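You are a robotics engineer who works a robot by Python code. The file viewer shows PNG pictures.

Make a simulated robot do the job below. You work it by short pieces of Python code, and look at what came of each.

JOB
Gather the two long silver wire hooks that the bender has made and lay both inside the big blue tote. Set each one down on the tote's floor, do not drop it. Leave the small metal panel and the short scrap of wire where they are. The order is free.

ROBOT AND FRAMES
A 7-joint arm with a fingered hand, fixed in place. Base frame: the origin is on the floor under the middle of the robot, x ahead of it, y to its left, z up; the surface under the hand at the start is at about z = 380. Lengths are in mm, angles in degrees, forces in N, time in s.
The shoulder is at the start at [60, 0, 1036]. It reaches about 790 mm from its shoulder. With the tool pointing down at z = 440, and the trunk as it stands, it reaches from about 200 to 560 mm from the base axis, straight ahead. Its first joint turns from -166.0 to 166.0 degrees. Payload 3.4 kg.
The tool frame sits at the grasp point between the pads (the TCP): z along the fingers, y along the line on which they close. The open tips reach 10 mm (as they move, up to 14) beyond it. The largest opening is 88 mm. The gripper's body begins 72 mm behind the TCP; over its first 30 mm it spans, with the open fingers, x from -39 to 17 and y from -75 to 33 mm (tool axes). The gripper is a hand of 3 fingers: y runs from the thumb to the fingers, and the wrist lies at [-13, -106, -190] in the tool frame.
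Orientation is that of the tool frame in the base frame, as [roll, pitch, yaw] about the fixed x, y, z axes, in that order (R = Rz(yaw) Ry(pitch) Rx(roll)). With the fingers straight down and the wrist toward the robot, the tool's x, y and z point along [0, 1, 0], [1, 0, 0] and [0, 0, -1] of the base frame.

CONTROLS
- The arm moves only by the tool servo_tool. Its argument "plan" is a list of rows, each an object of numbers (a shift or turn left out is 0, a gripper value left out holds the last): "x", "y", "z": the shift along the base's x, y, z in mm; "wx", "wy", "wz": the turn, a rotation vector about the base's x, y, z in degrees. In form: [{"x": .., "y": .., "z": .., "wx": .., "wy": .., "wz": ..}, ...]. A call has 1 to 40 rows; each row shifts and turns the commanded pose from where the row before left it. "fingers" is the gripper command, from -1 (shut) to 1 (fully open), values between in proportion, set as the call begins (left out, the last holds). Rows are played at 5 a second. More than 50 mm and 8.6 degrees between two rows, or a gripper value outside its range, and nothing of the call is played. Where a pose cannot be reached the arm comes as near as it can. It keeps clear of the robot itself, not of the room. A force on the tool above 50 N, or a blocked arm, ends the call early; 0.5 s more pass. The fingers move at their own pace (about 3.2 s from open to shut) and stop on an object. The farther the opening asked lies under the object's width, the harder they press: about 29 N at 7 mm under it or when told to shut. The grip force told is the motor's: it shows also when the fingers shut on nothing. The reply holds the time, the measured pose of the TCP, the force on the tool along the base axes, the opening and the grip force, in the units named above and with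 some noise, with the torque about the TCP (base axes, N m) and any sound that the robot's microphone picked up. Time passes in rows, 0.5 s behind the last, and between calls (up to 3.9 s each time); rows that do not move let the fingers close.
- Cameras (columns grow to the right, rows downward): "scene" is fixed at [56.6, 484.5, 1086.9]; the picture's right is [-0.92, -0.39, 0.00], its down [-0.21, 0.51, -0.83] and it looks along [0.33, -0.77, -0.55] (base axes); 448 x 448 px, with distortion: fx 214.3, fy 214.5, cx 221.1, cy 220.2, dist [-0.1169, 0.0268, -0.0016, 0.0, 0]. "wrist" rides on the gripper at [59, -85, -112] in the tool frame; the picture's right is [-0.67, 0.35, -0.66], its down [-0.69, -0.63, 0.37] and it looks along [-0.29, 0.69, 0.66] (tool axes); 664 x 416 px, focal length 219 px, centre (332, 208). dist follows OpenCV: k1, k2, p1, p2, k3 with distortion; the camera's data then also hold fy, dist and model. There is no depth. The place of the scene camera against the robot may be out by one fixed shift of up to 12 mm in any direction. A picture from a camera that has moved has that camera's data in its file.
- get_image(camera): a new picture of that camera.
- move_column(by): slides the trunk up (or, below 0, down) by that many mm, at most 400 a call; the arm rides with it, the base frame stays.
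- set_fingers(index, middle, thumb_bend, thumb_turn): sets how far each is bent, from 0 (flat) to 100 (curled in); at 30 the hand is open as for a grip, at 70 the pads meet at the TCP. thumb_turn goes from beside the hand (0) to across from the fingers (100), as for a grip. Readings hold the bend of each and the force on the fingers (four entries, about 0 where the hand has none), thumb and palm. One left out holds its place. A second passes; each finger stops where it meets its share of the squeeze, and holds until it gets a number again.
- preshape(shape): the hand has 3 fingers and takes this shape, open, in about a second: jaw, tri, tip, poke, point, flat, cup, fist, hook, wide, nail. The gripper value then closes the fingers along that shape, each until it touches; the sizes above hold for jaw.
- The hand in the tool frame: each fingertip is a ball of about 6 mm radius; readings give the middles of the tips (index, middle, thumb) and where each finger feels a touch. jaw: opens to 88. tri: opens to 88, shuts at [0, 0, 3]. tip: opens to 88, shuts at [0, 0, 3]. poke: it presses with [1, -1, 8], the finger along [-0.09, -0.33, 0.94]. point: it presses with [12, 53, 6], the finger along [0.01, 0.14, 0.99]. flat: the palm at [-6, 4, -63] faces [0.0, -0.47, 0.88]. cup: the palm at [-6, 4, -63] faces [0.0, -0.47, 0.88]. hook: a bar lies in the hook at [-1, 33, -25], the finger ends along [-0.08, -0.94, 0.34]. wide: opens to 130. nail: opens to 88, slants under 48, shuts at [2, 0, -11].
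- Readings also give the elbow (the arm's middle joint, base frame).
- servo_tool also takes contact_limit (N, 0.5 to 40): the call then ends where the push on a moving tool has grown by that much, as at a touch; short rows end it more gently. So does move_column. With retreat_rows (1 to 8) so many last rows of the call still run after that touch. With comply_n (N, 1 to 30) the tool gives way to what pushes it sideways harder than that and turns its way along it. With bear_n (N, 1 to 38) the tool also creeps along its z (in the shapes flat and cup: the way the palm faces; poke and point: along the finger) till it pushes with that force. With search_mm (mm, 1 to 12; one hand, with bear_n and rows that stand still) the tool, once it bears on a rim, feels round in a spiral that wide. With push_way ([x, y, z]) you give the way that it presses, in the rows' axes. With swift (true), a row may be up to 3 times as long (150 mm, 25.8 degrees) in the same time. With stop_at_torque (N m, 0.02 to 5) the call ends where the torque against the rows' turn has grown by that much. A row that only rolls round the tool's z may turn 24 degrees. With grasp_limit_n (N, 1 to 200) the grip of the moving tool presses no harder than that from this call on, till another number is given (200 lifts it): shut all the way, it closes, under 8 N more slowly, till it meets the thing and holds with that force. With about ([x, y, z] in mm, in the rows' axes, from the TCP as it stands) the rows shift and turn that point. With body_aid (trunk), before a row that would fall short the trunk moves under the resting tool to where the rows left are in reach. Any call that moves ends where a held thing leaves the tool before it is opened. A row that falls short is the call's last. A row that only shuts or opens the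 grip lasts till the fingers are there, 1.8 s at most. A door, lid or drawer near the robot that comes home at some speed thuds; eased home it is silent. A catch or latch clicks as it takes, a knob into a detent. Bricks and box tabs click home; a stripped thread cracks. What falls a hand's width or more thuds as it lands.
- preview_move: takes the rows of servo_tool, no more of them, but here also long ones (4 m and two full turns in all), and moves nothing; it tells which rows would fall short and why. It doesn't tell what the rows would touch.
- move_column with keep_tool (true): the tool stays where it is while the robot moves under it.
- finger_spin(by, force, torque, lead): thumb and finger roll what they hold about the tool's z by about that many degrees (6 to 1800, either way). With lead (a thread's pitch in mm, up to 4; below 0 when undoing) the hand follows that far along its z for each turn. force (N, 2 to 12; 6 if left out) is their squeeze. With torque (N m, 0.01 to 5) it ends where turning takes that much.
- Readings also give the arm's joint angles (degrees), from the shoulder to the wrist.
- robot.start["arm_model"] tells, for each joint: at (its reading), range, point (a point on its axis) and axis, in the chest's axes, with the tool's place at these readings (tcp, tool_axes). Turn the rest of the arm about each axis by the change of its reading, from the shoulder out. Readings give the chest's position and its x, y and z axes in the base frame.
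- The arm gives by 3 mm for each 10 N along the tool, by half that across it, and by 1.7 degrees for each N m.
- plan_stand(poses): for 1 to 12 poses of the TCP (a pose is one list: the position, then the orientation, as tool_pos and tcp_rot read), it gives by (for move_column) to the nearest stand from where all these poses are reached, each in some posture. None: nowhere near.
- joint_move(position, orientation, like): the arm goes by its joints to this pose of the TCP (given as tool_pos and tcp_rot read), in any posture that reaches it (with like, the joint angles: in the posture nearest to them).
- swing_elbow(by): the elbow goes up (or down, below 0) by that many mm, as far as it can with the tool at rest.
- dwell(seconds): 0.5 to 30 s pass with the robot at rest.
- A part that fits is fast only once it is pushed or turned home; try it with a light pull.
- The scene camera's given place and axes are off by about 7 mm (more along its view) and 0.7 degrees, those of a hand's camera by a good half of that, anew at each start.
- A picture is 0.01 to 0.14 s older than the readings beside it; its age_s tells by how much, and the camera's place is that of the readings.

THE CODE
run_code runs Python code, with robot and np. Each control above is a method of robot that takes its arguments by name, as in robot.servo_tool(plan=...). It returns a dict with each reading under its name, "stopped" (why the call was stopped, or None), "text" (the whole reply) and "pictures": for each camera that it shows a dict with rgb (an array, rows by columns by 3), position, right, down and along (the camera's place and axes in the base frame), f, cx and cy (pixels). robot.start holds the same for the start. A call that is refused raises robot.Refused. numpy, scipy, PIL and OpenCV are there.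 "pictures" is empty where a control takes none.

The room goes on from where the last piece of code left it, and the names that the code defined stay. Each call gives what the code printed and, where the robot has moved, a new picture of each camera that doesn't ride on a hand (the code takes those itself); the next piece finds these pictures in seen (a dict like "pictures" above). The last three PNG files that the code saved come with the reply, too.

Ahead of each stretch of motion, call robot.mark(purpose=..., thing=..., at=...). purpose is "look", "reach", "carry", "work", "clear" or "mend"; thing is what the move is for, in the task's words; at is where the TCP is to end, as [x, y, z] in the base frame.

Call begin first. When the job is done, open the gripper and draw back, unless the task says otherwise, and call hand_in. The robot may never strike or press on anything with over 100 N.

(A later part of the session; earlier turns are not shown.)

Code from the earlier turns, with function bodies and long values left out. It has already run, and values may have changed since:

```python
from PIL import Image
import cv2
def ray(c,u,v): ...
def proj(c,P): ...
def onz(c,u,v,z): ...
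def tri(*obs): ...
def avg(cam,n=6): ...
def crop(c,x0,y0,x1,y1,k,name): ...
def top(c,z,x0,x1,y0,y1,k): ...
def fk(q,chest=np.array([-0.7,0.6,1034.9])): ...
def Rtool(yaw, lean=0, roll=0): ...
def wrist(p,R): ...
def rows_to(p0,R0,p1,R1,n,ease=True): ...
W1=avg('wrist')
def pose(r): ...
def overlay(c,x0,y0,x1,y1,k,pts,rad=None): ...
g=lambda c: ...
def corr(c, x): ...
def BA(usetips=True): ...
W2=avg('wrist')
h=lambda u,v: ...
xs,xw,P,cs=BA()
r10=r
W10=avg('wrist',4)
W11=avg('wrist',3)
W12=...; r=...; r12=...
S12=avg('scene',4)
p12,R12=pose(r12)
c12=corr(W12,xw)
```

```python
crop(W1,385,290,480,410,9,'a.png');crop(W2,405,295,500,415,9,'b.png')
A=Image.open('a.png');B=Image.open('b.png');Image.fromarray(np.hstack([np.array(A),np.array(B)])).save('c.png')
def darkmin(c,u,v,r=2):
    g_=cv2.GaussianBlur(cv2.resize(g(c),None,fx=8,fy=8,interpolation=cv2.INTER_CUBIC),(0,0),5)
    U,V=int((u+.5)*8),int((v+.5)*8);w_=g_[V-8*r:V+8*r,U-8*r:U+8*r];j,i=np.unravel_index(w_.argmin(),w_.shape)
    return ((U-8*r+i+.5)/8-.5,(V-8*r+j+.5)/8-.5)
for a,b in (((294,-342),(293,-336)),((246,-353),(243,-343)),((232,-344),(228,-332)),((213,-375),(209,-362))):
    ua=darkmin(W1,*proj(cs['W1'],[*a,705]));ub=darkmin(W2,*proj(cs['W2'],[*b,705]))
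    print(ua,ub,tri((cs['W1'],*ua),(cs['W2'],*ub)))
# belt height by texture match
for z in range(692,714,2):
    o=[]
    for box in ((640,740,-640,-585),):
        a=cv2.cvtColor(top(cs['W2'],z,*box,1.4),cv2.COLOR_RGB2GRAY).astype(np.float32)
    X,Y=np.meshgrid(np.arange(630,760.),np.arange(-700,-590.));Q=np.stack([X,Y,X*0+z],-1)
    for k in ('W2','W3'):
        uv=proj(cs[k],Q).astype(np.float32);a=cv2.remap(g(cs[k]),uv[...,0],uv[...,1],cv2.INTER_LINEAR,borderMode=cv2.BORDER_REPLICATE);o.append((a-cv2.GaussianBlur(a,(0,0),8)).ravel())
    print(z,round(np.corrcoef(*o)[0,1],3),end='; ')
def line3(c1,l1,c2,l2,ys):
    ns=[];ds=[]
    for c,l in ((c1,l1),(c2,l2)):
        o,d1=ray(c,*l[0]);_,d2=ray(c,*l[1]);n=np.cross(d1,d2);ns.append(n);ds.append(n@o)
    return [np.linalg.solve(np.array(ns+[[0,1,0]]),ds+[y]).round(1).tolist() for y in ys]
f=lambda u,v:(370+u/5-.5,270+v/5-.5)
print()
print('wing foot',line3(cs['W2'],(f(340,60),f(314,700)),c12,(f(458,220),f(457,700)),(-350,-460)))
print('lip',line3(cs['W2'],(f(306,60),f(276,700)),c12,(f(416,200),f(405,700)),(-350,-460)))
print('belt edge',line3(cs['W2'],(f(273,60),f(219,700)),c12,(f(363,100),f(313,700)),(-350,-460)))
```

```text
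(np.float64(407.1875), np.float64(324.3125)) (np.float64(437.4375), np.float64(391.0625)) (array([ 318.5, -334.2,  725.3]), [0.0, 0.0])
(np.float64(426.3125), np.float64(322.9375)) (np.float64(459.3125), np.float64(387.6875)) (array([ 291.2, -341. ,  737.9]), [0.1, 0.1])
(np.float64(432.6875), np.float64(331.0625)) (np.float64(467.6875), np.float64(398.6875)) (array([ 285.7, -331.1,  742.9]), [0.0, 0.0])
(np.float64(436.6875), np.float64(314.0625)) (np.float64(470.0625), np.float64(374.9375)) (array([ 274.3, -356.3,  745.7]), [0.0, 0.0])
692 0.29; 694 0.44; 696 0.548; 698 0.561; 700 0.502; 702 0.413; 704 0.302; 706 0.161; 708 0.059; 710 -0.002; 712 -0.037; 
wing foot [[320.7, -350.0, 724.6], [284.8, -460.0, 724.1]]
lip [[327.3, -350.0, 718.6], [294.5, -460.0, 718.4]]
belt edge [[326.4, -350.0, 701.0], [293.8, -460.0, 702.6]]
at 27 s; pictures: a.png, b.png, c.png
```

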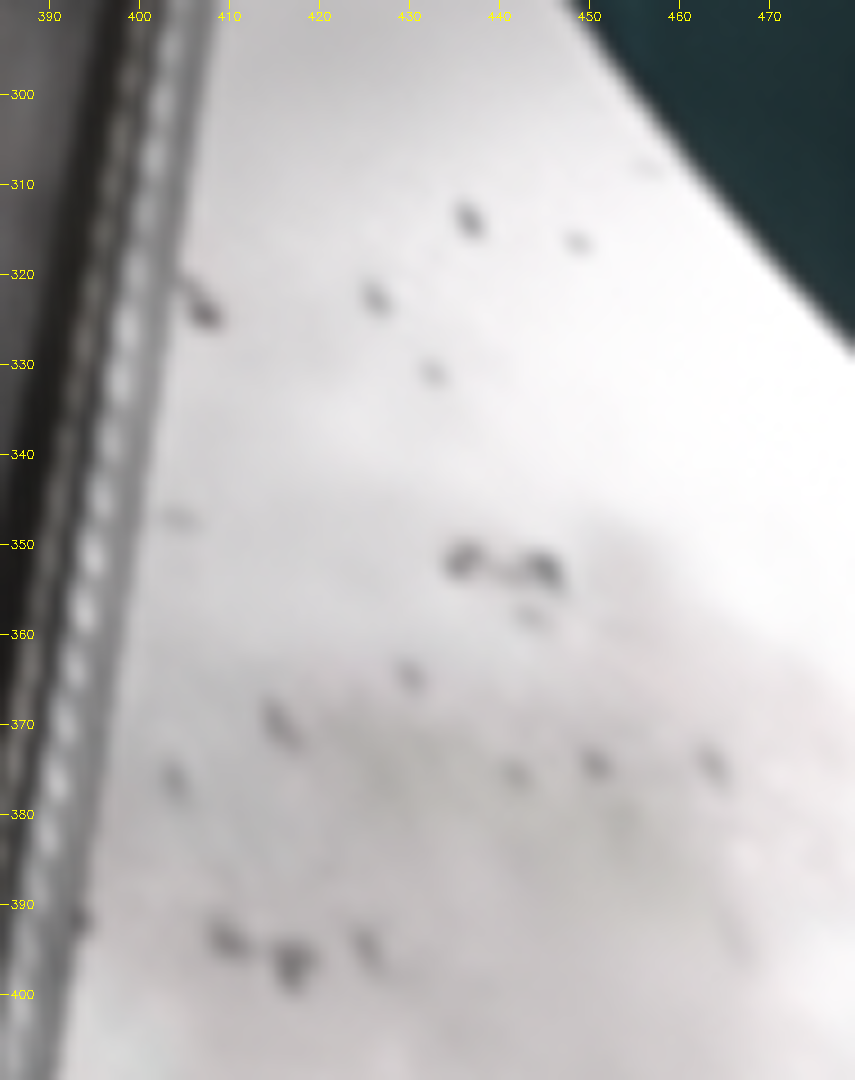

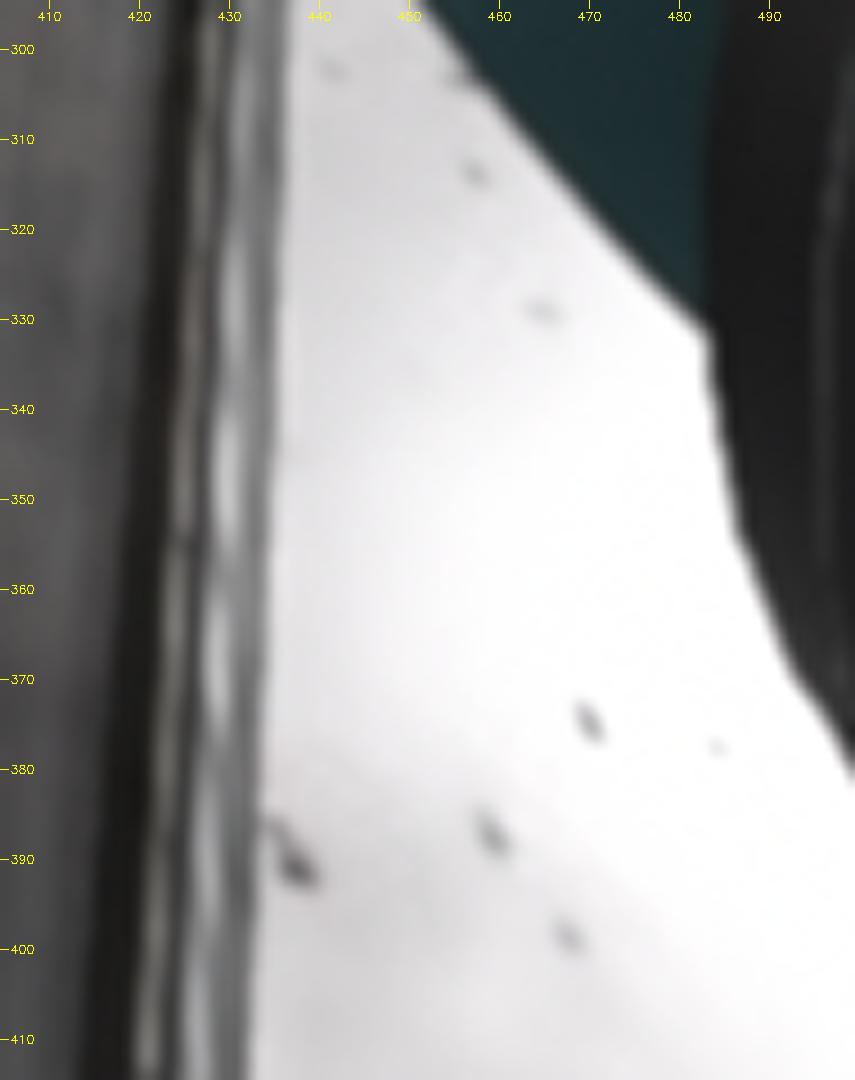

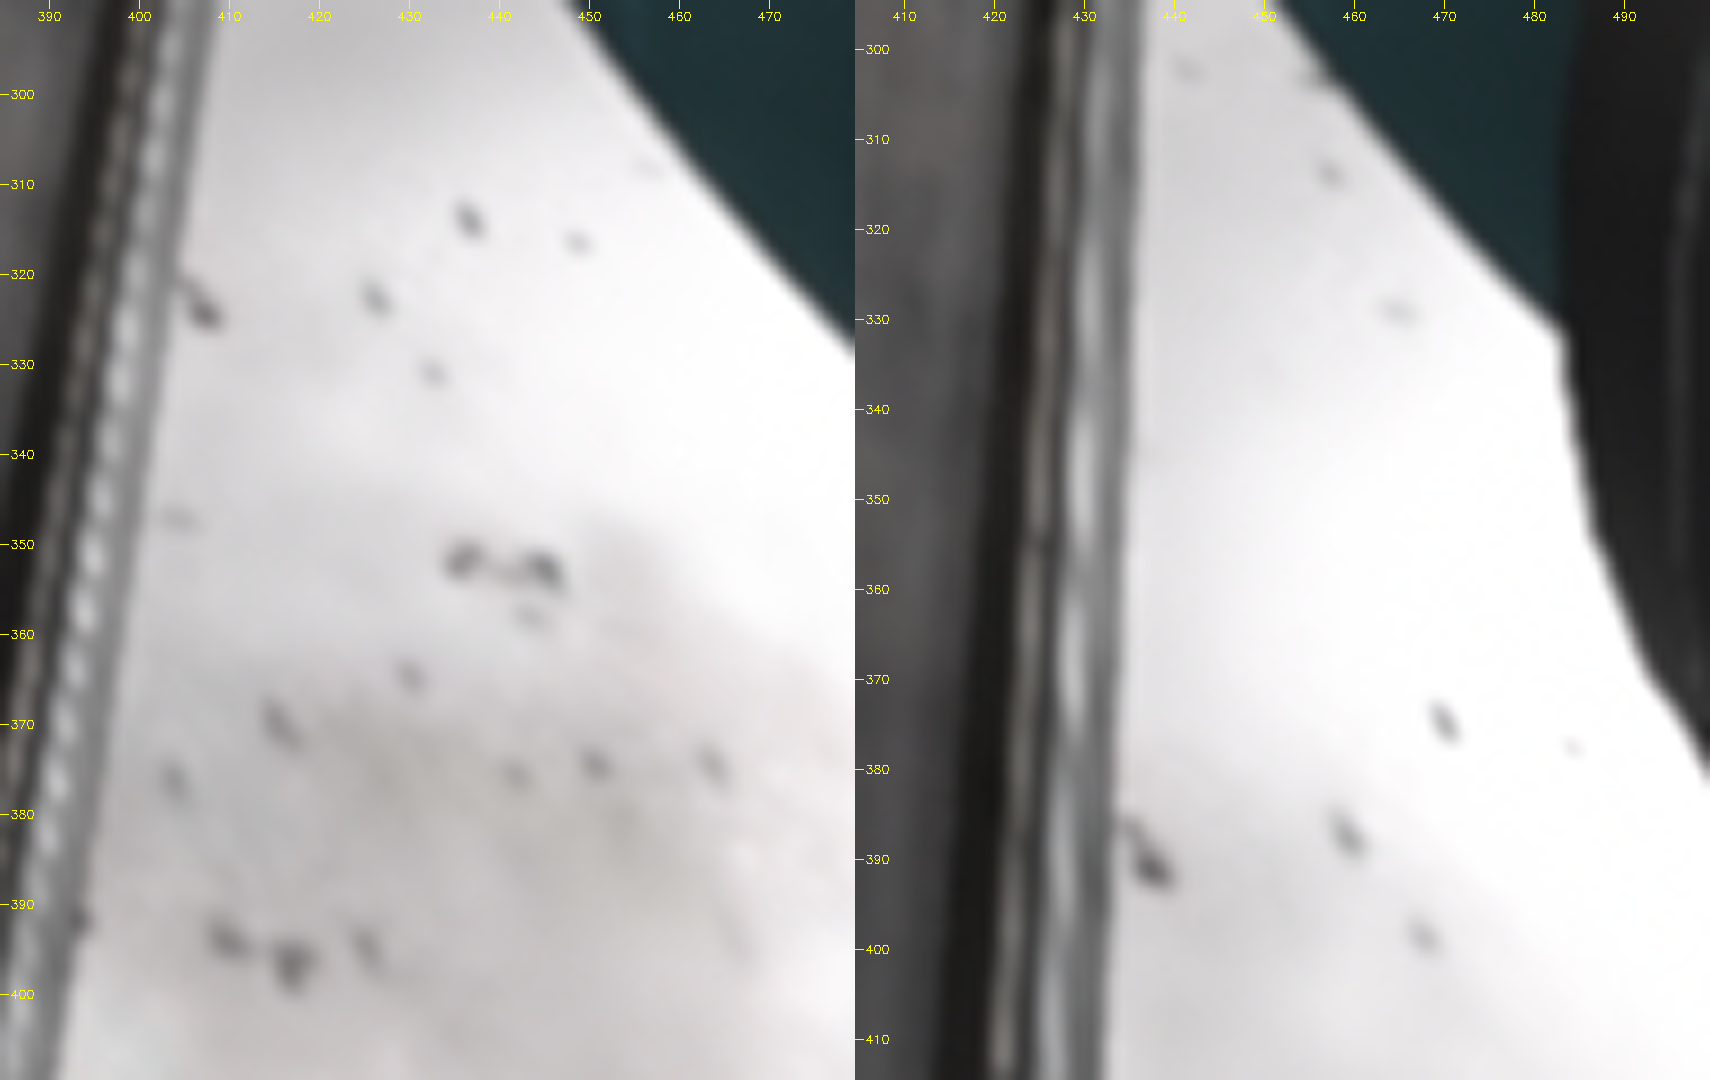

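```python
uh=np.array([np.cos(np.radians(-15)),np.sin(np.radians(-15)),0])
tgt=p12-45*uh+[0,0,-6]
robot.mark(purpose='mend',thing='first long silver wire hook',at=[float(tgt[0]),float(tgt[1]),721])
r=robot.servo_tool(plan=rows_to(p12,R12,tgt,R12,7));print(r['text'])
if r['stopped'] is None:
    r=robot.servo_tool(plan=[dict(z=-2),dict(z=-2),dict(z=-1.5),dict(z=-1.5),dict(z=-1),dict(z=-1)],contact_limit=1.8);print(r['text'])
r13=r;p13,R13=pose(r)
W13=avg('wrist',3);crop(W13,280,180,390,310,8,'b.png')
Image.fromarray(W13['rgb']).resize((1328,832),Image.LANCZOS).save('w.png')
```

```text
t: 28.6
tool_pos: [478.3, -399.6, 727.2]
tcp_rot: [180.0, -0.2, -11.4]
ft_force: [-0.7, 0.4, -1.1]
ft_torque: [-0.02, -0.02, 0.01]
width: 38.2
grip_force: 17.0
shape: nail
bend: [60.0, 100.0, 40.0, 100.0]
finger forces: [15.3, 0.0, 0.1, 0.0, 14.6, 0.0]
fingertips: [[0.3, 25.1, -10.7], [-7.1, -1.8, -49.7], [0.4, -26.8, -10.9]]
touch: [[-3.0, 23.0, -4.9], -, [-3.0, -21.7, -3.1]]
joint angles: [35.7, 53.9, 2.0, 65.5, -45.5, 53.6, 92.4]
elbow: [247.4, -136.3, 1043.2]
joints allow a turn about the tool's z of: [30.0, -130.0]
trunk travel left (down, up): [-387.0, 203.0]
chest position: [-0.2, 0.6, 913.8]
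chest axes: [[1.0, 0.0, 0.0], [0.0, 1.0, 0.0001], [0.0, -0.0001, 1.0]]
t: 29.9
tool_pos: [478.4, -400.6, 725.4]
tcp_rot: [-179.8, -0.2, -11.3]
ft_force: [0.6, -0.6, -0.9]
ft_torque: [0.0, -0.01, 0.04]
width: 38.2
grip_force: 17.4
shape: nail
bend: [60.0, 100.0, 40.0, 100.0]
finger forces: [15.5, 0.0, 0.0, 0.0, 14.6, 0.1]
fingertips: [[0.3, 25.1, -10.7], [-7.1, -1.8, -49.7], [0.4, -26.8, -10.9]]
touch: [[-2.8, 23.5, -4.9], -, [-3.5, -22.4, -4.8]]
joint angles: [35.7, 54.1, 1.9, 65.5, -45.5, 53.5, 92.4]
elbow: [249.0, -133.9, 1041.4]
joints allow a turn about the tool's z of: [30.0, -130.0]
trunk travel left (down, up): [-387.0, 203.0]
chest position: [-0.2, 0.6, 913.8]
chest axes: [[1.0, 0.0, 0.0], [0.0, 1.0, 0.0002], [0.0, -0.0002, 1.0]]
stopped in row 4: the force on the tool changed by as much as was asked; the commanded pose now lies on the row's line, as far along as the tool got
at 30 s; pictures: scene, b.png, w.png
```

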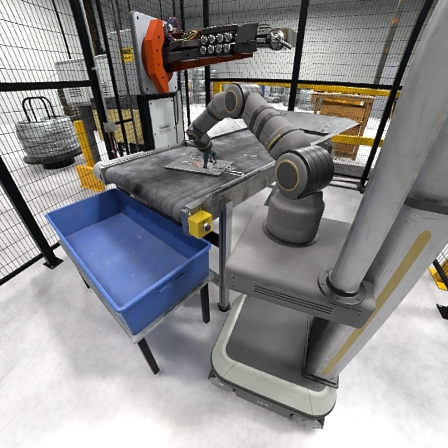

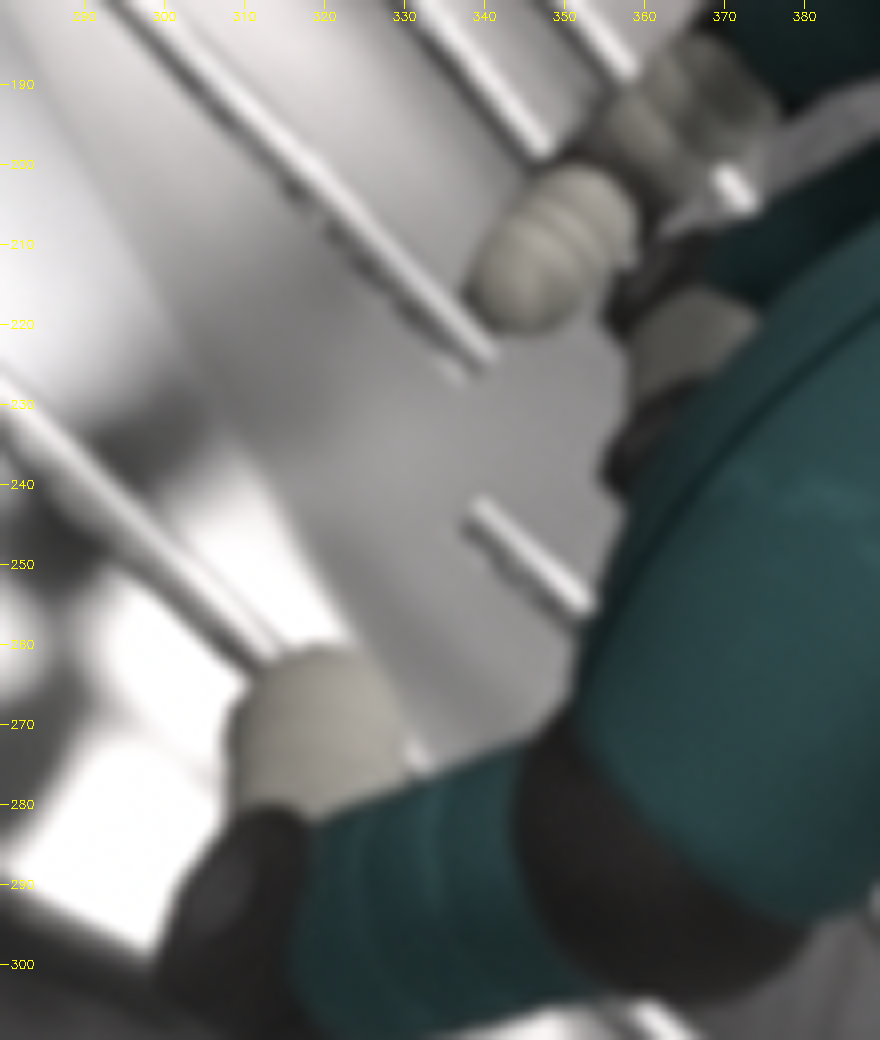

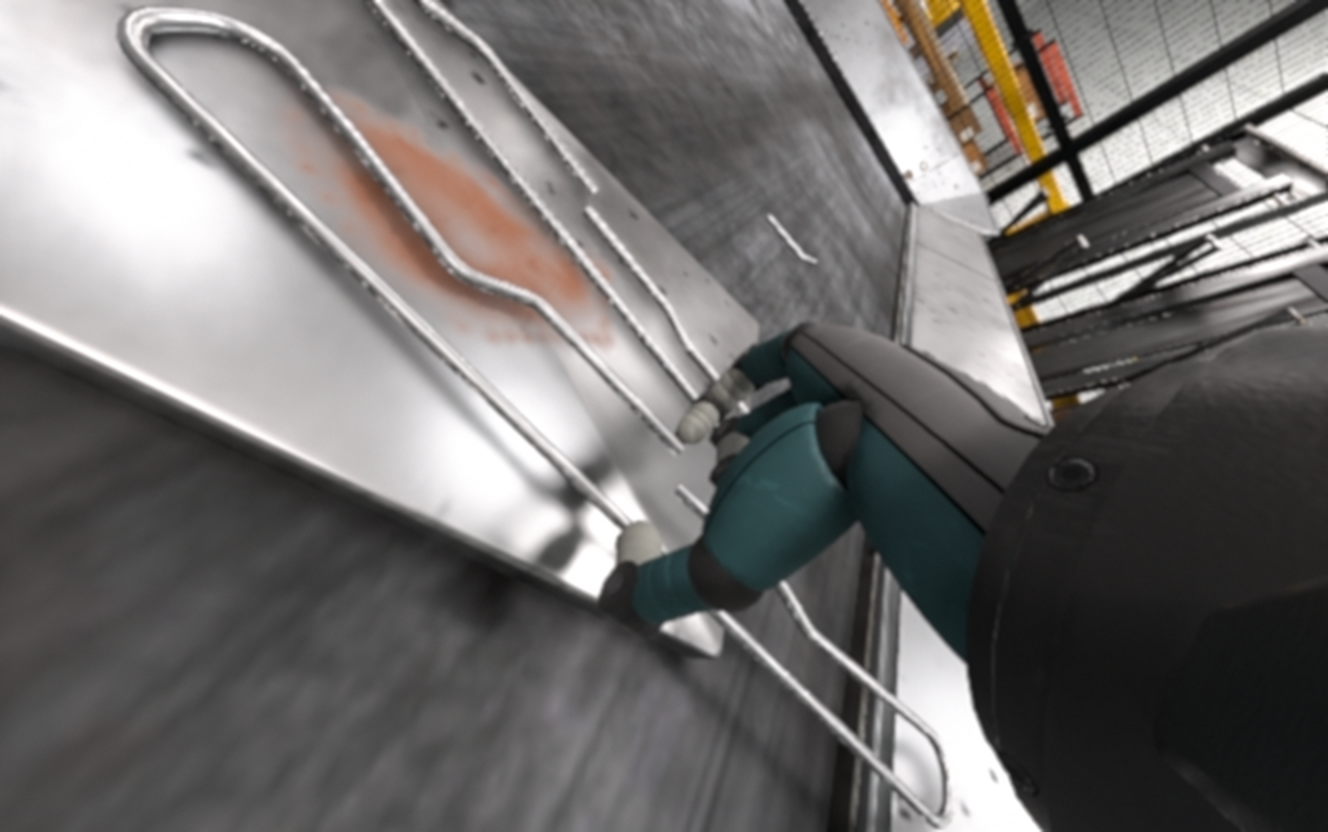

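```python
r=robot.servo_tool(plan=[dict(z=-2),dict(z=-1.5),{},{},{}]);print(r['text'])
r14=r;p14,R14=pose(r)
W14=avg('wrist',3)
Image.fromarray(np.hstack([cv2.resize(W['rgb'][290:416,370:510],None,fx=5,fy=5,interpolation=cv2.INTER_CUBIC) for W in (W13,W14)])).save('b.png')
```

```text
t: 31.0
tool_pos: [477.9, -400.2, 725.4]
tcp_rot: [-180.0, -0.4, -11.3]
ft_force: [0.8, 0.7, 6.3]
mean force: [0.76, -0.25, 5.96]
ft_torque: [0.02, 0.0, -0.01]
width: 38.6
grip_force: 16.8
shape: nail
bend: [60.0, 100.0, 40.0, 100.0]
finger forces: [17.4, 0.0, 0.0, 0.0, 16.4, 0.0]
fingertips: [[0.5, 25.8, -10.2], [-7.1, -1.8, -49.7], [0.9, -25.7, -11.4]]
touch: [[-2.8, 22.8, -5.4], -, [-3.2, -21.8, -3.8]]
joint angles: [35.6, 54.1, 1.8, 65.7, -45.5, 53.3, 92.7]
elbow: [247.7, -129.6, 1041.3]
joints allow a turn about the tool's z of: [30.0, -130.0]
trunk travel left (down, up): [-387.0, 203.0]
chest position: [-0.6, 0.9, 913.9]
chest axes: [[1.0, 0.0, 0.0004], [0.0, 1.0, -0.0003], [-0.0004, 0.0003, 1.0]]
at 31 s; pictures: scene, b.png
```

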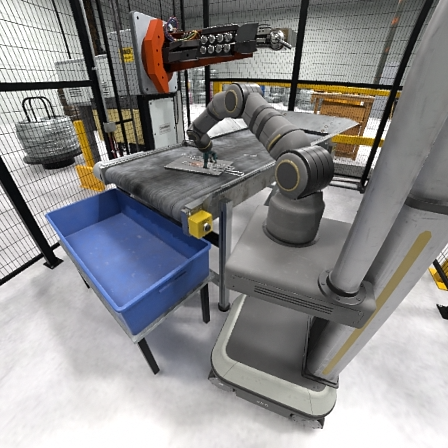

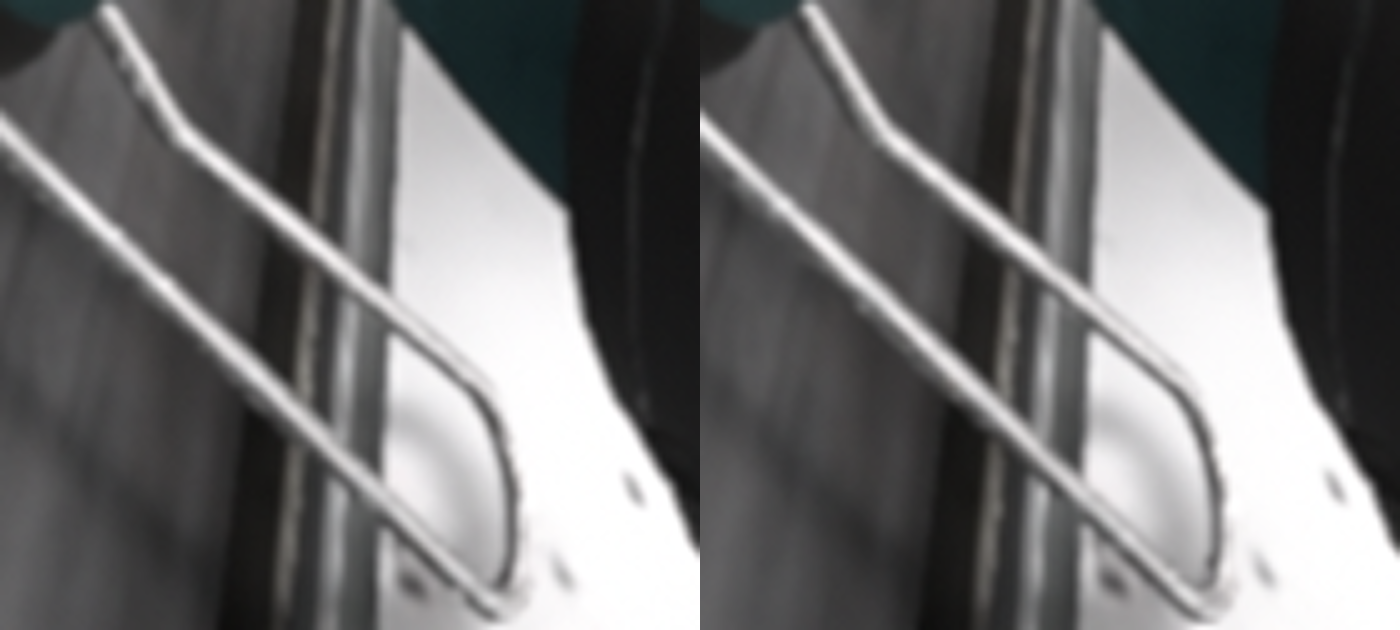

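```python
d=-20*uh+np.array([0.259,0.966,0])*6.5
pl=[dict(z=3),dict(z=.4),dict(z=1),dict(z=4)]+[dict(x=float(d[0]*k),y=float(d[1]*k),z=z,wz=-2.5*k) for k,z in ((.15,8),(.35,8),(.35,5),(.15,2))]
r=robot.servo_tool(plan=pl,fingers=0.7);print(r['tool_pos'],r['width'],r['ft_force'],r['stopped'])
r=robot.preshape(shape='jaw');print(r['text'])
r15=r;p15,R15=pose(r)
W15=avg('wrist',4)
Image.fromarray(W15['rgb']).resize((1328,832),Image.LANCZOS).save('w.png')
Image.fromarray(np.hstack([top(corr(W14,xw),729.5,400,540,-470,-340,6),top(corr(W15,xw),729.5,400,540,-470,-340,6)])).save('t.png')
```

```text
[460.3, -388.7, 752.5] 73.1 [-0.4, 0.3, -0.4] None
t: 34.0
tool_pos: [460.5, -388.7, 752.6]
tcp_rot: [180.0, -0.3, -13.5]
ft_force: [-0.7, 0.0, -1.1]
ft_torque: [0.01, 0.03, -0.01]
width: 84.1
grip_force: 0.0
shape: jaw
bend: [33.0, 36.0, 33.0, 98.0]
finger forces: [0.0, 0.1, 0.0, 0.1, 0.0, 0.1]
fingertips: [[3.9, 45.9, 3.5], [-9.1, 43.5, 4.3], [-0.1, -49.8, 0.6]]
joint angles: [35.0, 46.8, 1.0, 73.0, -44.7, 54.5, 94.3]
elbow: [234.0, -126.4, 1068.5]
trunk travel left (down, up): [-387.0, 203.0]
chest position: [-0.3, 0.7, 913.8]
chest axes: [[1.0, 0.0, 0.0001], [0.0, 1.0, 0.0001], [-0.0001, -0.0001, 1.0]]
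at 34 s; pictures: scene, w.png, t.png
```

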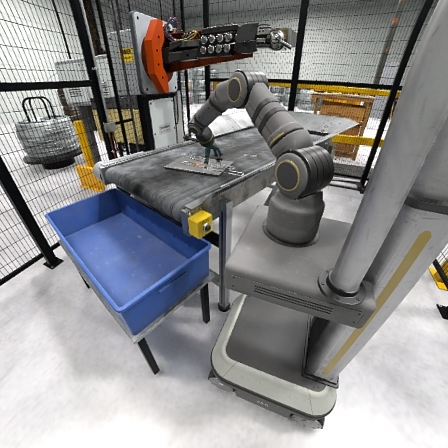

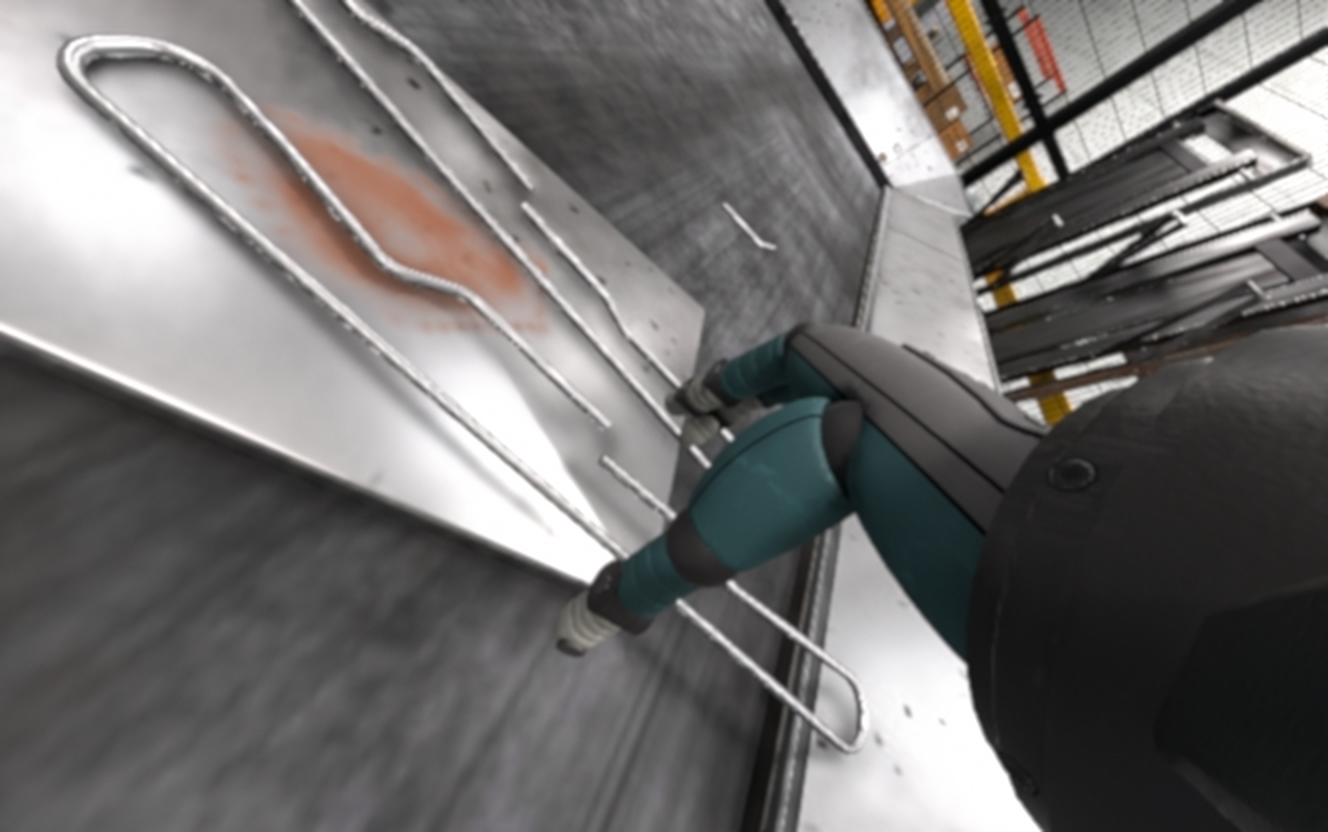

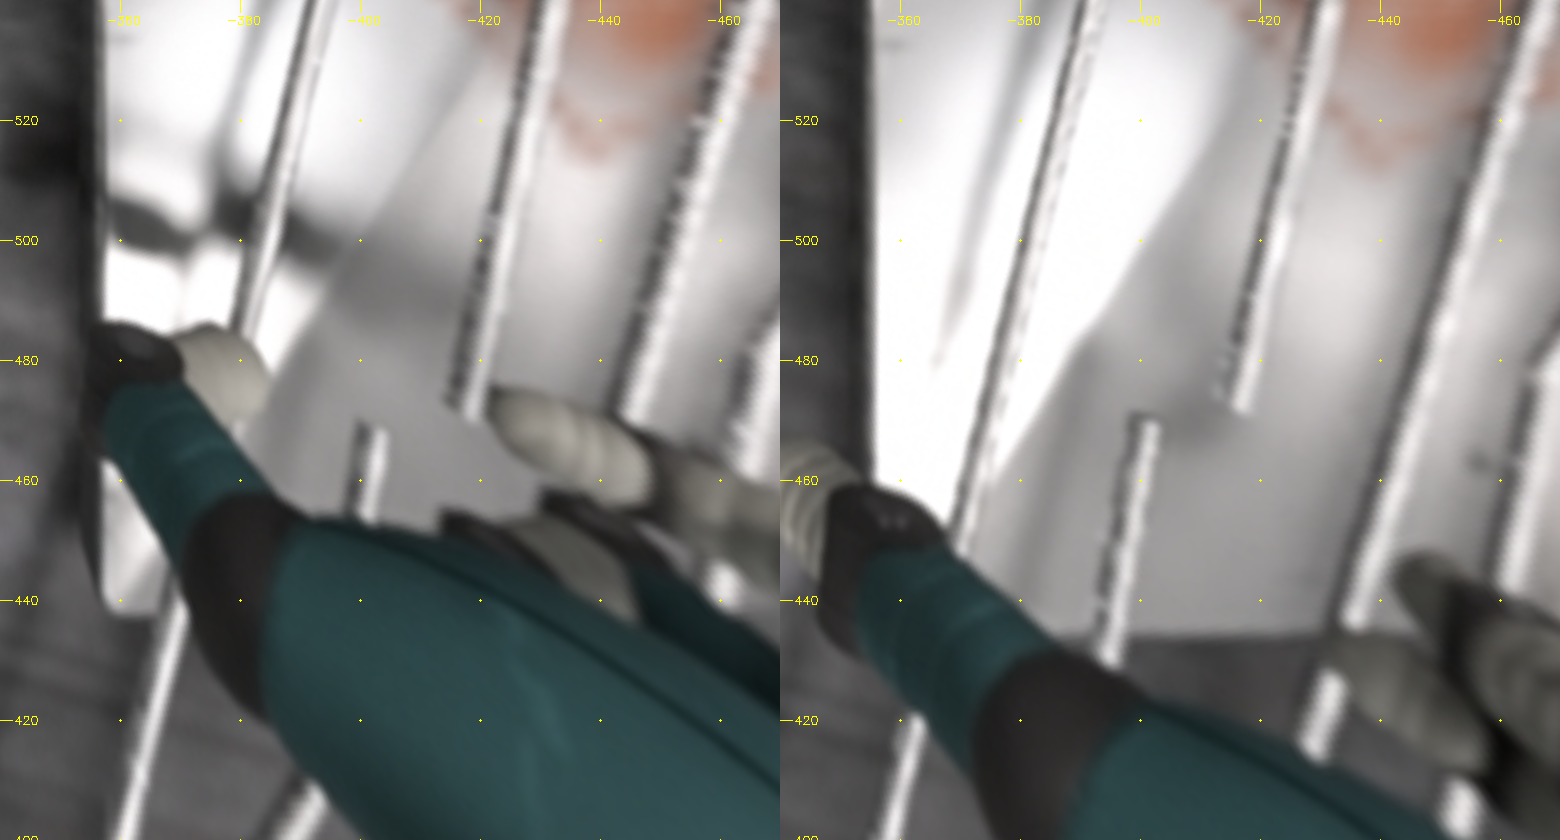

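```python
tgt=np.array([462.6,-383.3,733.0]);RG=Rtool(-12.5,0)
robot.mark(purpose='reach',thing='first long silver wire hook',at=tgt.tolist())
pl=rows_to(p15,R15,tgt,RG,6)
r=robot.servo_tool(plan=pl,fingers=0.15);print(r['tool_pos'],r['width'],r['ft_force'],r['fingertips'],r['stopped'])
r=robot.servo_tool(plan=[{}],fingers=-1,grasp_limit_n=24);print(r['text']);r16=r
W16=avg('wrist',3);crop(W16,270,180,380,310,8,'a.png')
Image.fromarray(W16['rgb']).resize((1328,832),Image.LANCZOS).save('w.png')
```

```text
[464.1, -384.5, 732.9] 50.6 [-0.1, 0.6, -0.3] [[4.4, 31.6, 3.9], [-9.6, 31.8, 3.4], [-0.1, -31.8, 3.5]] None
t: 37.8
tool_pos: [464.6, -383.9, 735.0]
tcp_rot: [-179.9, 0.3, -12.8]
ft_force: [0.6, -0.5, 2.9]
mean force: [0.44, -0.28, 1.48]
ft_torque: [-0.02, 0.01, -0.1]
width: 20.0
grip_force: 24.1
shape: jaw
bend: [64.0, 62.0, 59.0, 100.0]
finger forces: [18.4, 4.6, 0.0, 0.1, 19.4, 0.0]
fingertips: [[5.6, 12.9, 2.7], [-8.9, 16.2, 2.0], [1.6, -16.8, 2.2]]
touch: [[8.8, 14.2, 8.8], [-12.0, 14.0, 8.6], [-2.0, -17.6, 8.7]]
joint angles: [34.1, 48.9, 0.6, 72.8, -45.2, 53.3, 95.3]
elbow: [240.3, -120.3, 1057.9]
joints allow a turn about the tool's z of: [40.0, -140.0]
trunk travel left (down, up): [-387.0, 203.0]
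chest position: [-0.5, 0.8, 913.8]
chest axes: [[1.0, 0.0, 0.0003], [0.0, 1.0, -0.0001], [-0.0003, 0.0001, 1.0]]
at 38 s; pictures: scene, a.png, w.png
```

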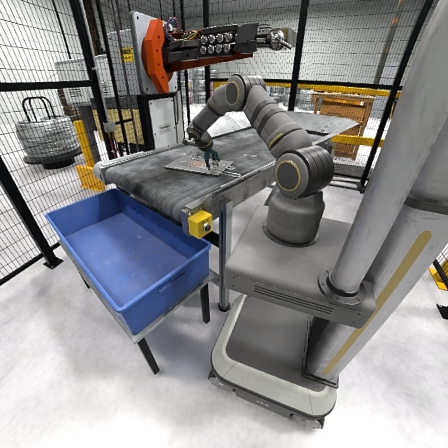

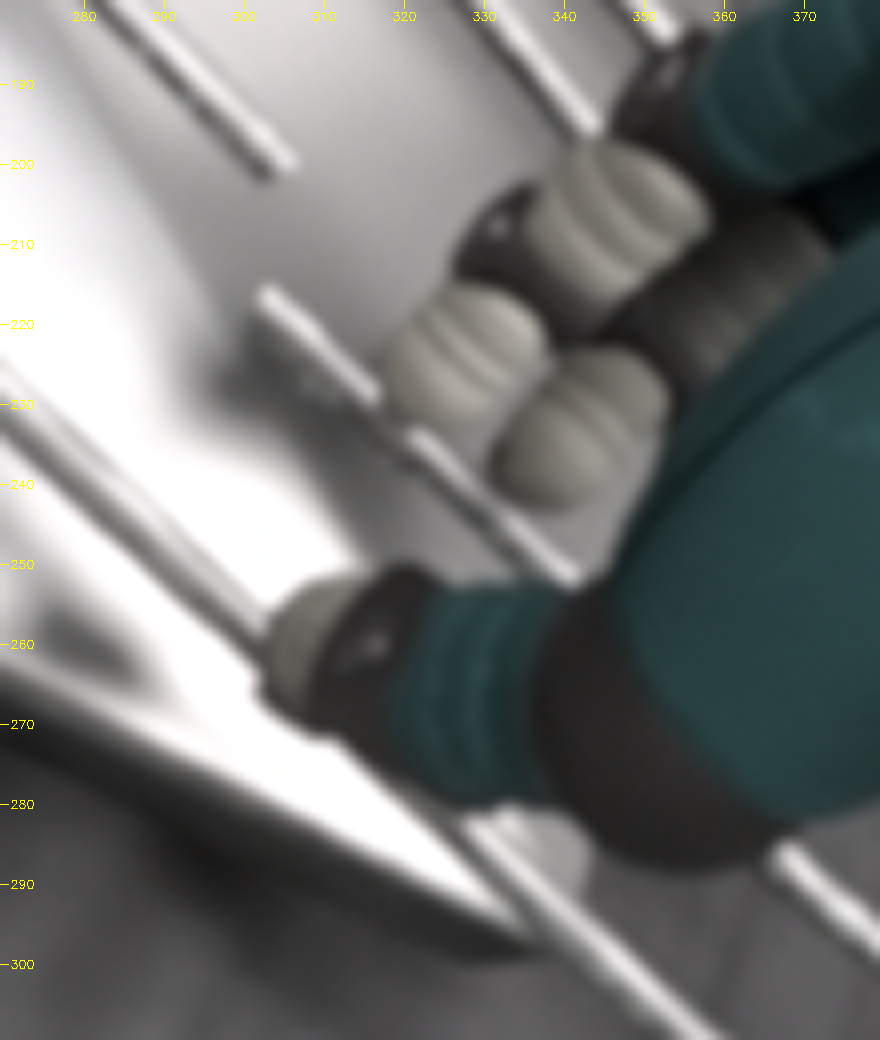

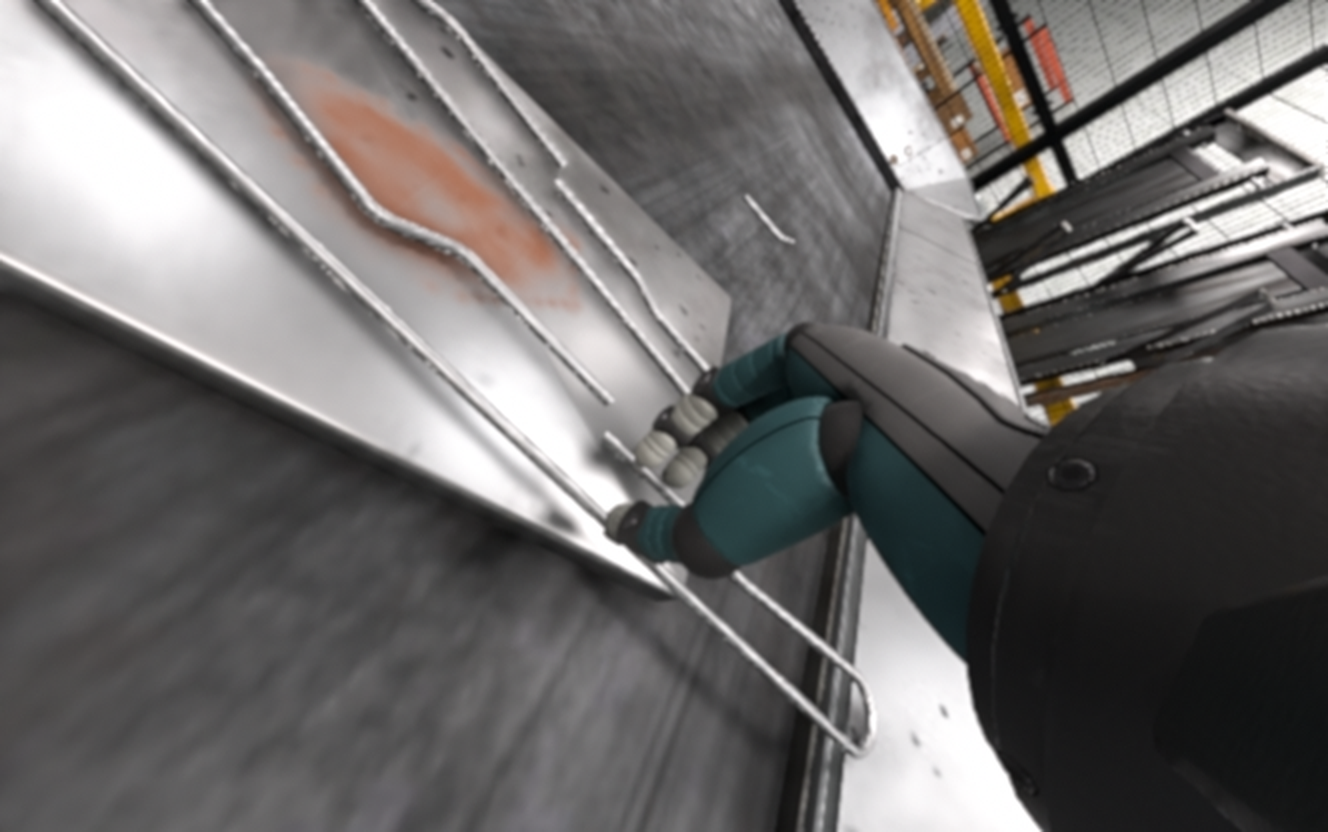

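```python
p16,R16=pose(r16)
print([R16.inv().apply(onz(corr(W16,xw),*q,726.3)-p16).round(1).tolist() for q in ((301.5,217),(304.5,201))])
d=3*uh
robot.mark(purpose='mend',thing='first long silver wire hook',at=[467,-385,724.5])
r=robot.servo_tool(plan=[dict(z=.3),dict(z=.2),dict(z=.1),dict(z=.1),dict(z=-1.5,x=float(d[0]/3),y=float(d[1]/3)),dict(z=-3,x=float(d[0]/3),y=float(d[1]/3)),dict(z=-3,x=float(d[0]/3),y=float(d[1]/3)),dict(z=-2)],fingers=-0.02);print(r['text']);r17=r
W17=avg('wrist',3);crop(W17,270,180,380,310,8,'a.png')
p17,R17=pose(r17)
```

```text
[[20.6, 9.6, 8.6], [25.8, 22.7, 8.5]]
t: 40.5
tool_pos: [465.6, -384.7, 724.1]
tcp_rot: [-179.9, 0.4, -12.6]
ft_force: [0.3, -0.5, 0.2]
ft_torque: [-0.02, -0.03, 0.03]
width: 43.8
grip_force: 0.0
shape: jaw
bend: [50.0, 50.0, 50.0, 100.0]
finger forces: [0.0, 0.1, 0.0, 0.1, 0.0, 0.0]
fingertips: [[4.9, 28.2, 3.3], [-9.4, 28.1, 3.3], [-0.4, -28.1, 1.2]]
joint angles: [34.0, 50.4, 0.3, 72.3, -45.4, 52.6, 95.7]
elbow: [245.6, -124.4, 1053.7]
joints allow a turn about the tool's z of: [40.0, -140.0]
trunk travel left (down, up): [-387.0, 203.0]
chest position: [-0.3, 0.7, 913.8]
chest axes: [[1.0, 0.0, 0.0001], [0.0, 1.0, 0.0001], [-0.0001, -0.0001, 1.0]]
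at 41 s; pictures: scene, a.png
```

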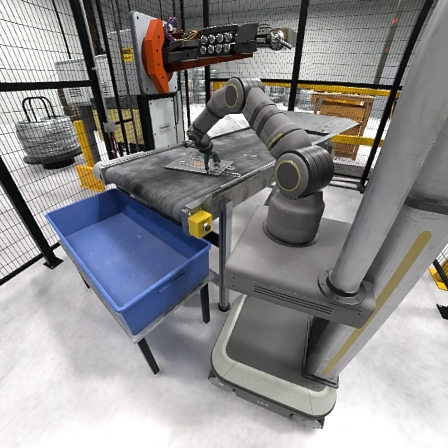

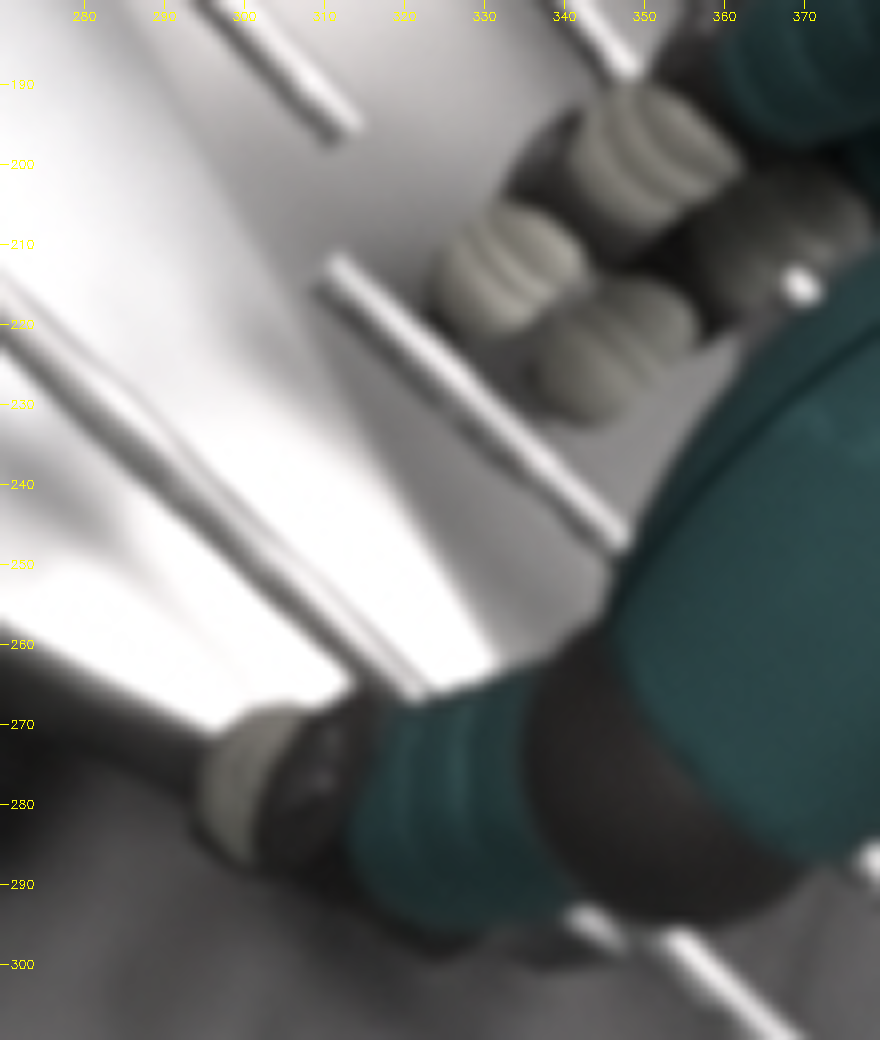

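```python
d=4*uh
r=robot.servo_tool(plan=[dict(x=float(d[0]),y=float(d[1])),{},{},{},{},{}],fingers=-1,grasp_limit_n=24);print(r['text']);r18=r
W18=avg('wrist',3);crop(W18,270,180,380,310,8,'a.png')
if 24<r['width']<36:
    robot.mark(purpose='carry',thing='first long silver wire hook',at=[590,-10,395])
    r=robot.servo_tool(plan=[dict(z=5),dict(z=10),dict(z=12),dict(z=12),dict(z=8)]);print(r['text']);r19=r
    W19=avg('wrist',3);crop(W19,270,180,380,310,8,'b.png')
    Image.fromarray(np.vstack([W18['rgb'],W19['rgb']])).resize((1162,1456),Image.LANCZOS).save('w.png')
```

```text
t: 42.4
tool_pos: [469.6, -386.6, 726.5]
tcp_rot: [-179.9, 0.2, -12.9]
ft_force: [0.6, -1.0, 5.1]
mean force: [0.21, -0.35, 2.47]
ft_torque: [-0.03, -0.05, -0.16]
width: 20.3
grip_force: 23.9
shape: jaw
bend: [63.0, 62.0, 59.0, 100.0]
finger forces: [14.8, 5.8, 0.0, 0.0, 27.2, 0.0]
fingertips: [[7.5, 15.3, 2.5], [-8.7, 16.5, 2.2], [2.6, -15.9, 1.4]]
touch: [[6.7, 11.9, 2.8], [-9.0, 12.3, 2.6], [-2.2, -19.6, 8.5]]
joint angles: [34.0, 51.0, 0.5, 70.7, -45.0, 53.3, 95.4]
elbow: [244.4, -124.0, 1051.7]
joints allow a turn about the tool's z of: [30.0, -140.0]
trunk travel left (down, up): [-387.0, 203.0]
chest position: [-0.5, 0.8, 913.8]
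chest axes: [[1.0, 0.0, 0.0004], [0.0, 1.0, -0.0001], [-0.0004, 0.0001, 1.0]]
at 42 s; pictures: scene, a.png
```

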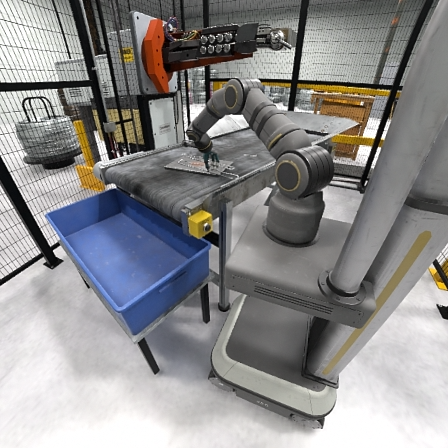

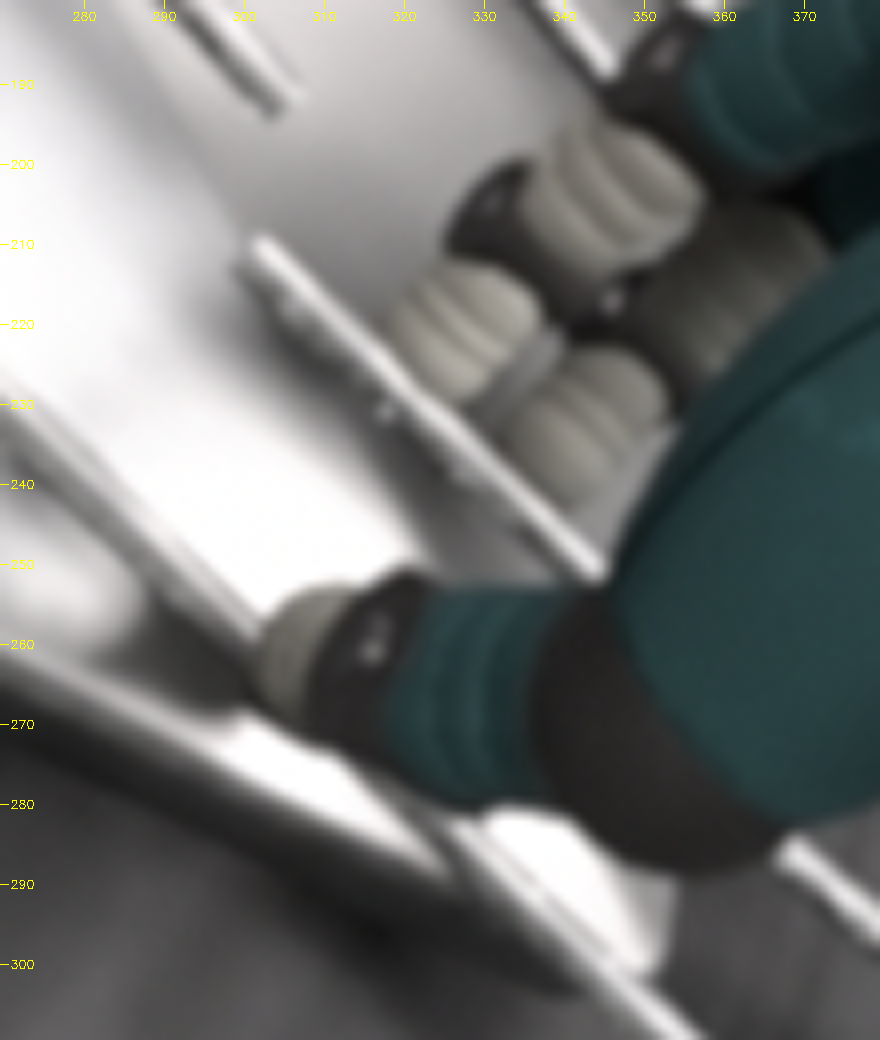

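```python
robot.mark(purpose='carry',thing='first long silver wire hook',at=[590,-10,395])
r=robot.servo_tool(plan=[dict(z=4),dict(z=7),dict(z=7),dict(z=4)]);print(r['text']);r19=r
W19=avg('wrist',3);crop(W19,270,180,380,310,8,'b.png')
Image.fromarray(np.vstack([W18['rgb'],W19['rgb']])).resize((1162,1456),Image.LANCZOS).save('w.png')
```

```text
t: 43.6
tool_pos: [468.4, -386.3, 746.7]
tcp_rot: [-179.8, 0.4, -12.5]
ft_force: [0.8, 0.3, -0.7]
ft_torque: [0.01, 0.06, -0.01]
width: 19.9
grip_force: 23.7
shape: jaw
bend: [64.0, 62.0, 60.0, 100.0]
finger forces: [12.8, 6.7, 0.0, 0.0, 22.2, 0.0]
fingertips: [[3.6, 13.6, 2.0], [-8.7, 16.5, 2.2], [-0.7, -17.9, 2.4]]
touch: [[5.5, 11.2, 2.9], [-9.9, 12.7, 2.7], [-4.4, -18.8, 9.4]]
joint angles: [34.1, 48.9, 0.8, 70.5, -44.0, 55.1, 93.2]
elbow: [242.1, -120.8, 1060.5]
joints allow a turn about the tool's z of: [30.0, -140.0]
trunk travel left (down, up): [-387.0, 203.0]
chest position: [-0.2, 0.6, 913.8]
chest axes: [[1.0, 0.0, 0.0], [0.0, 1.0, 0.0001], [0.0, -0.0001, 1.0]]
at 44 s; pictures: scene, b.png, w.png
```

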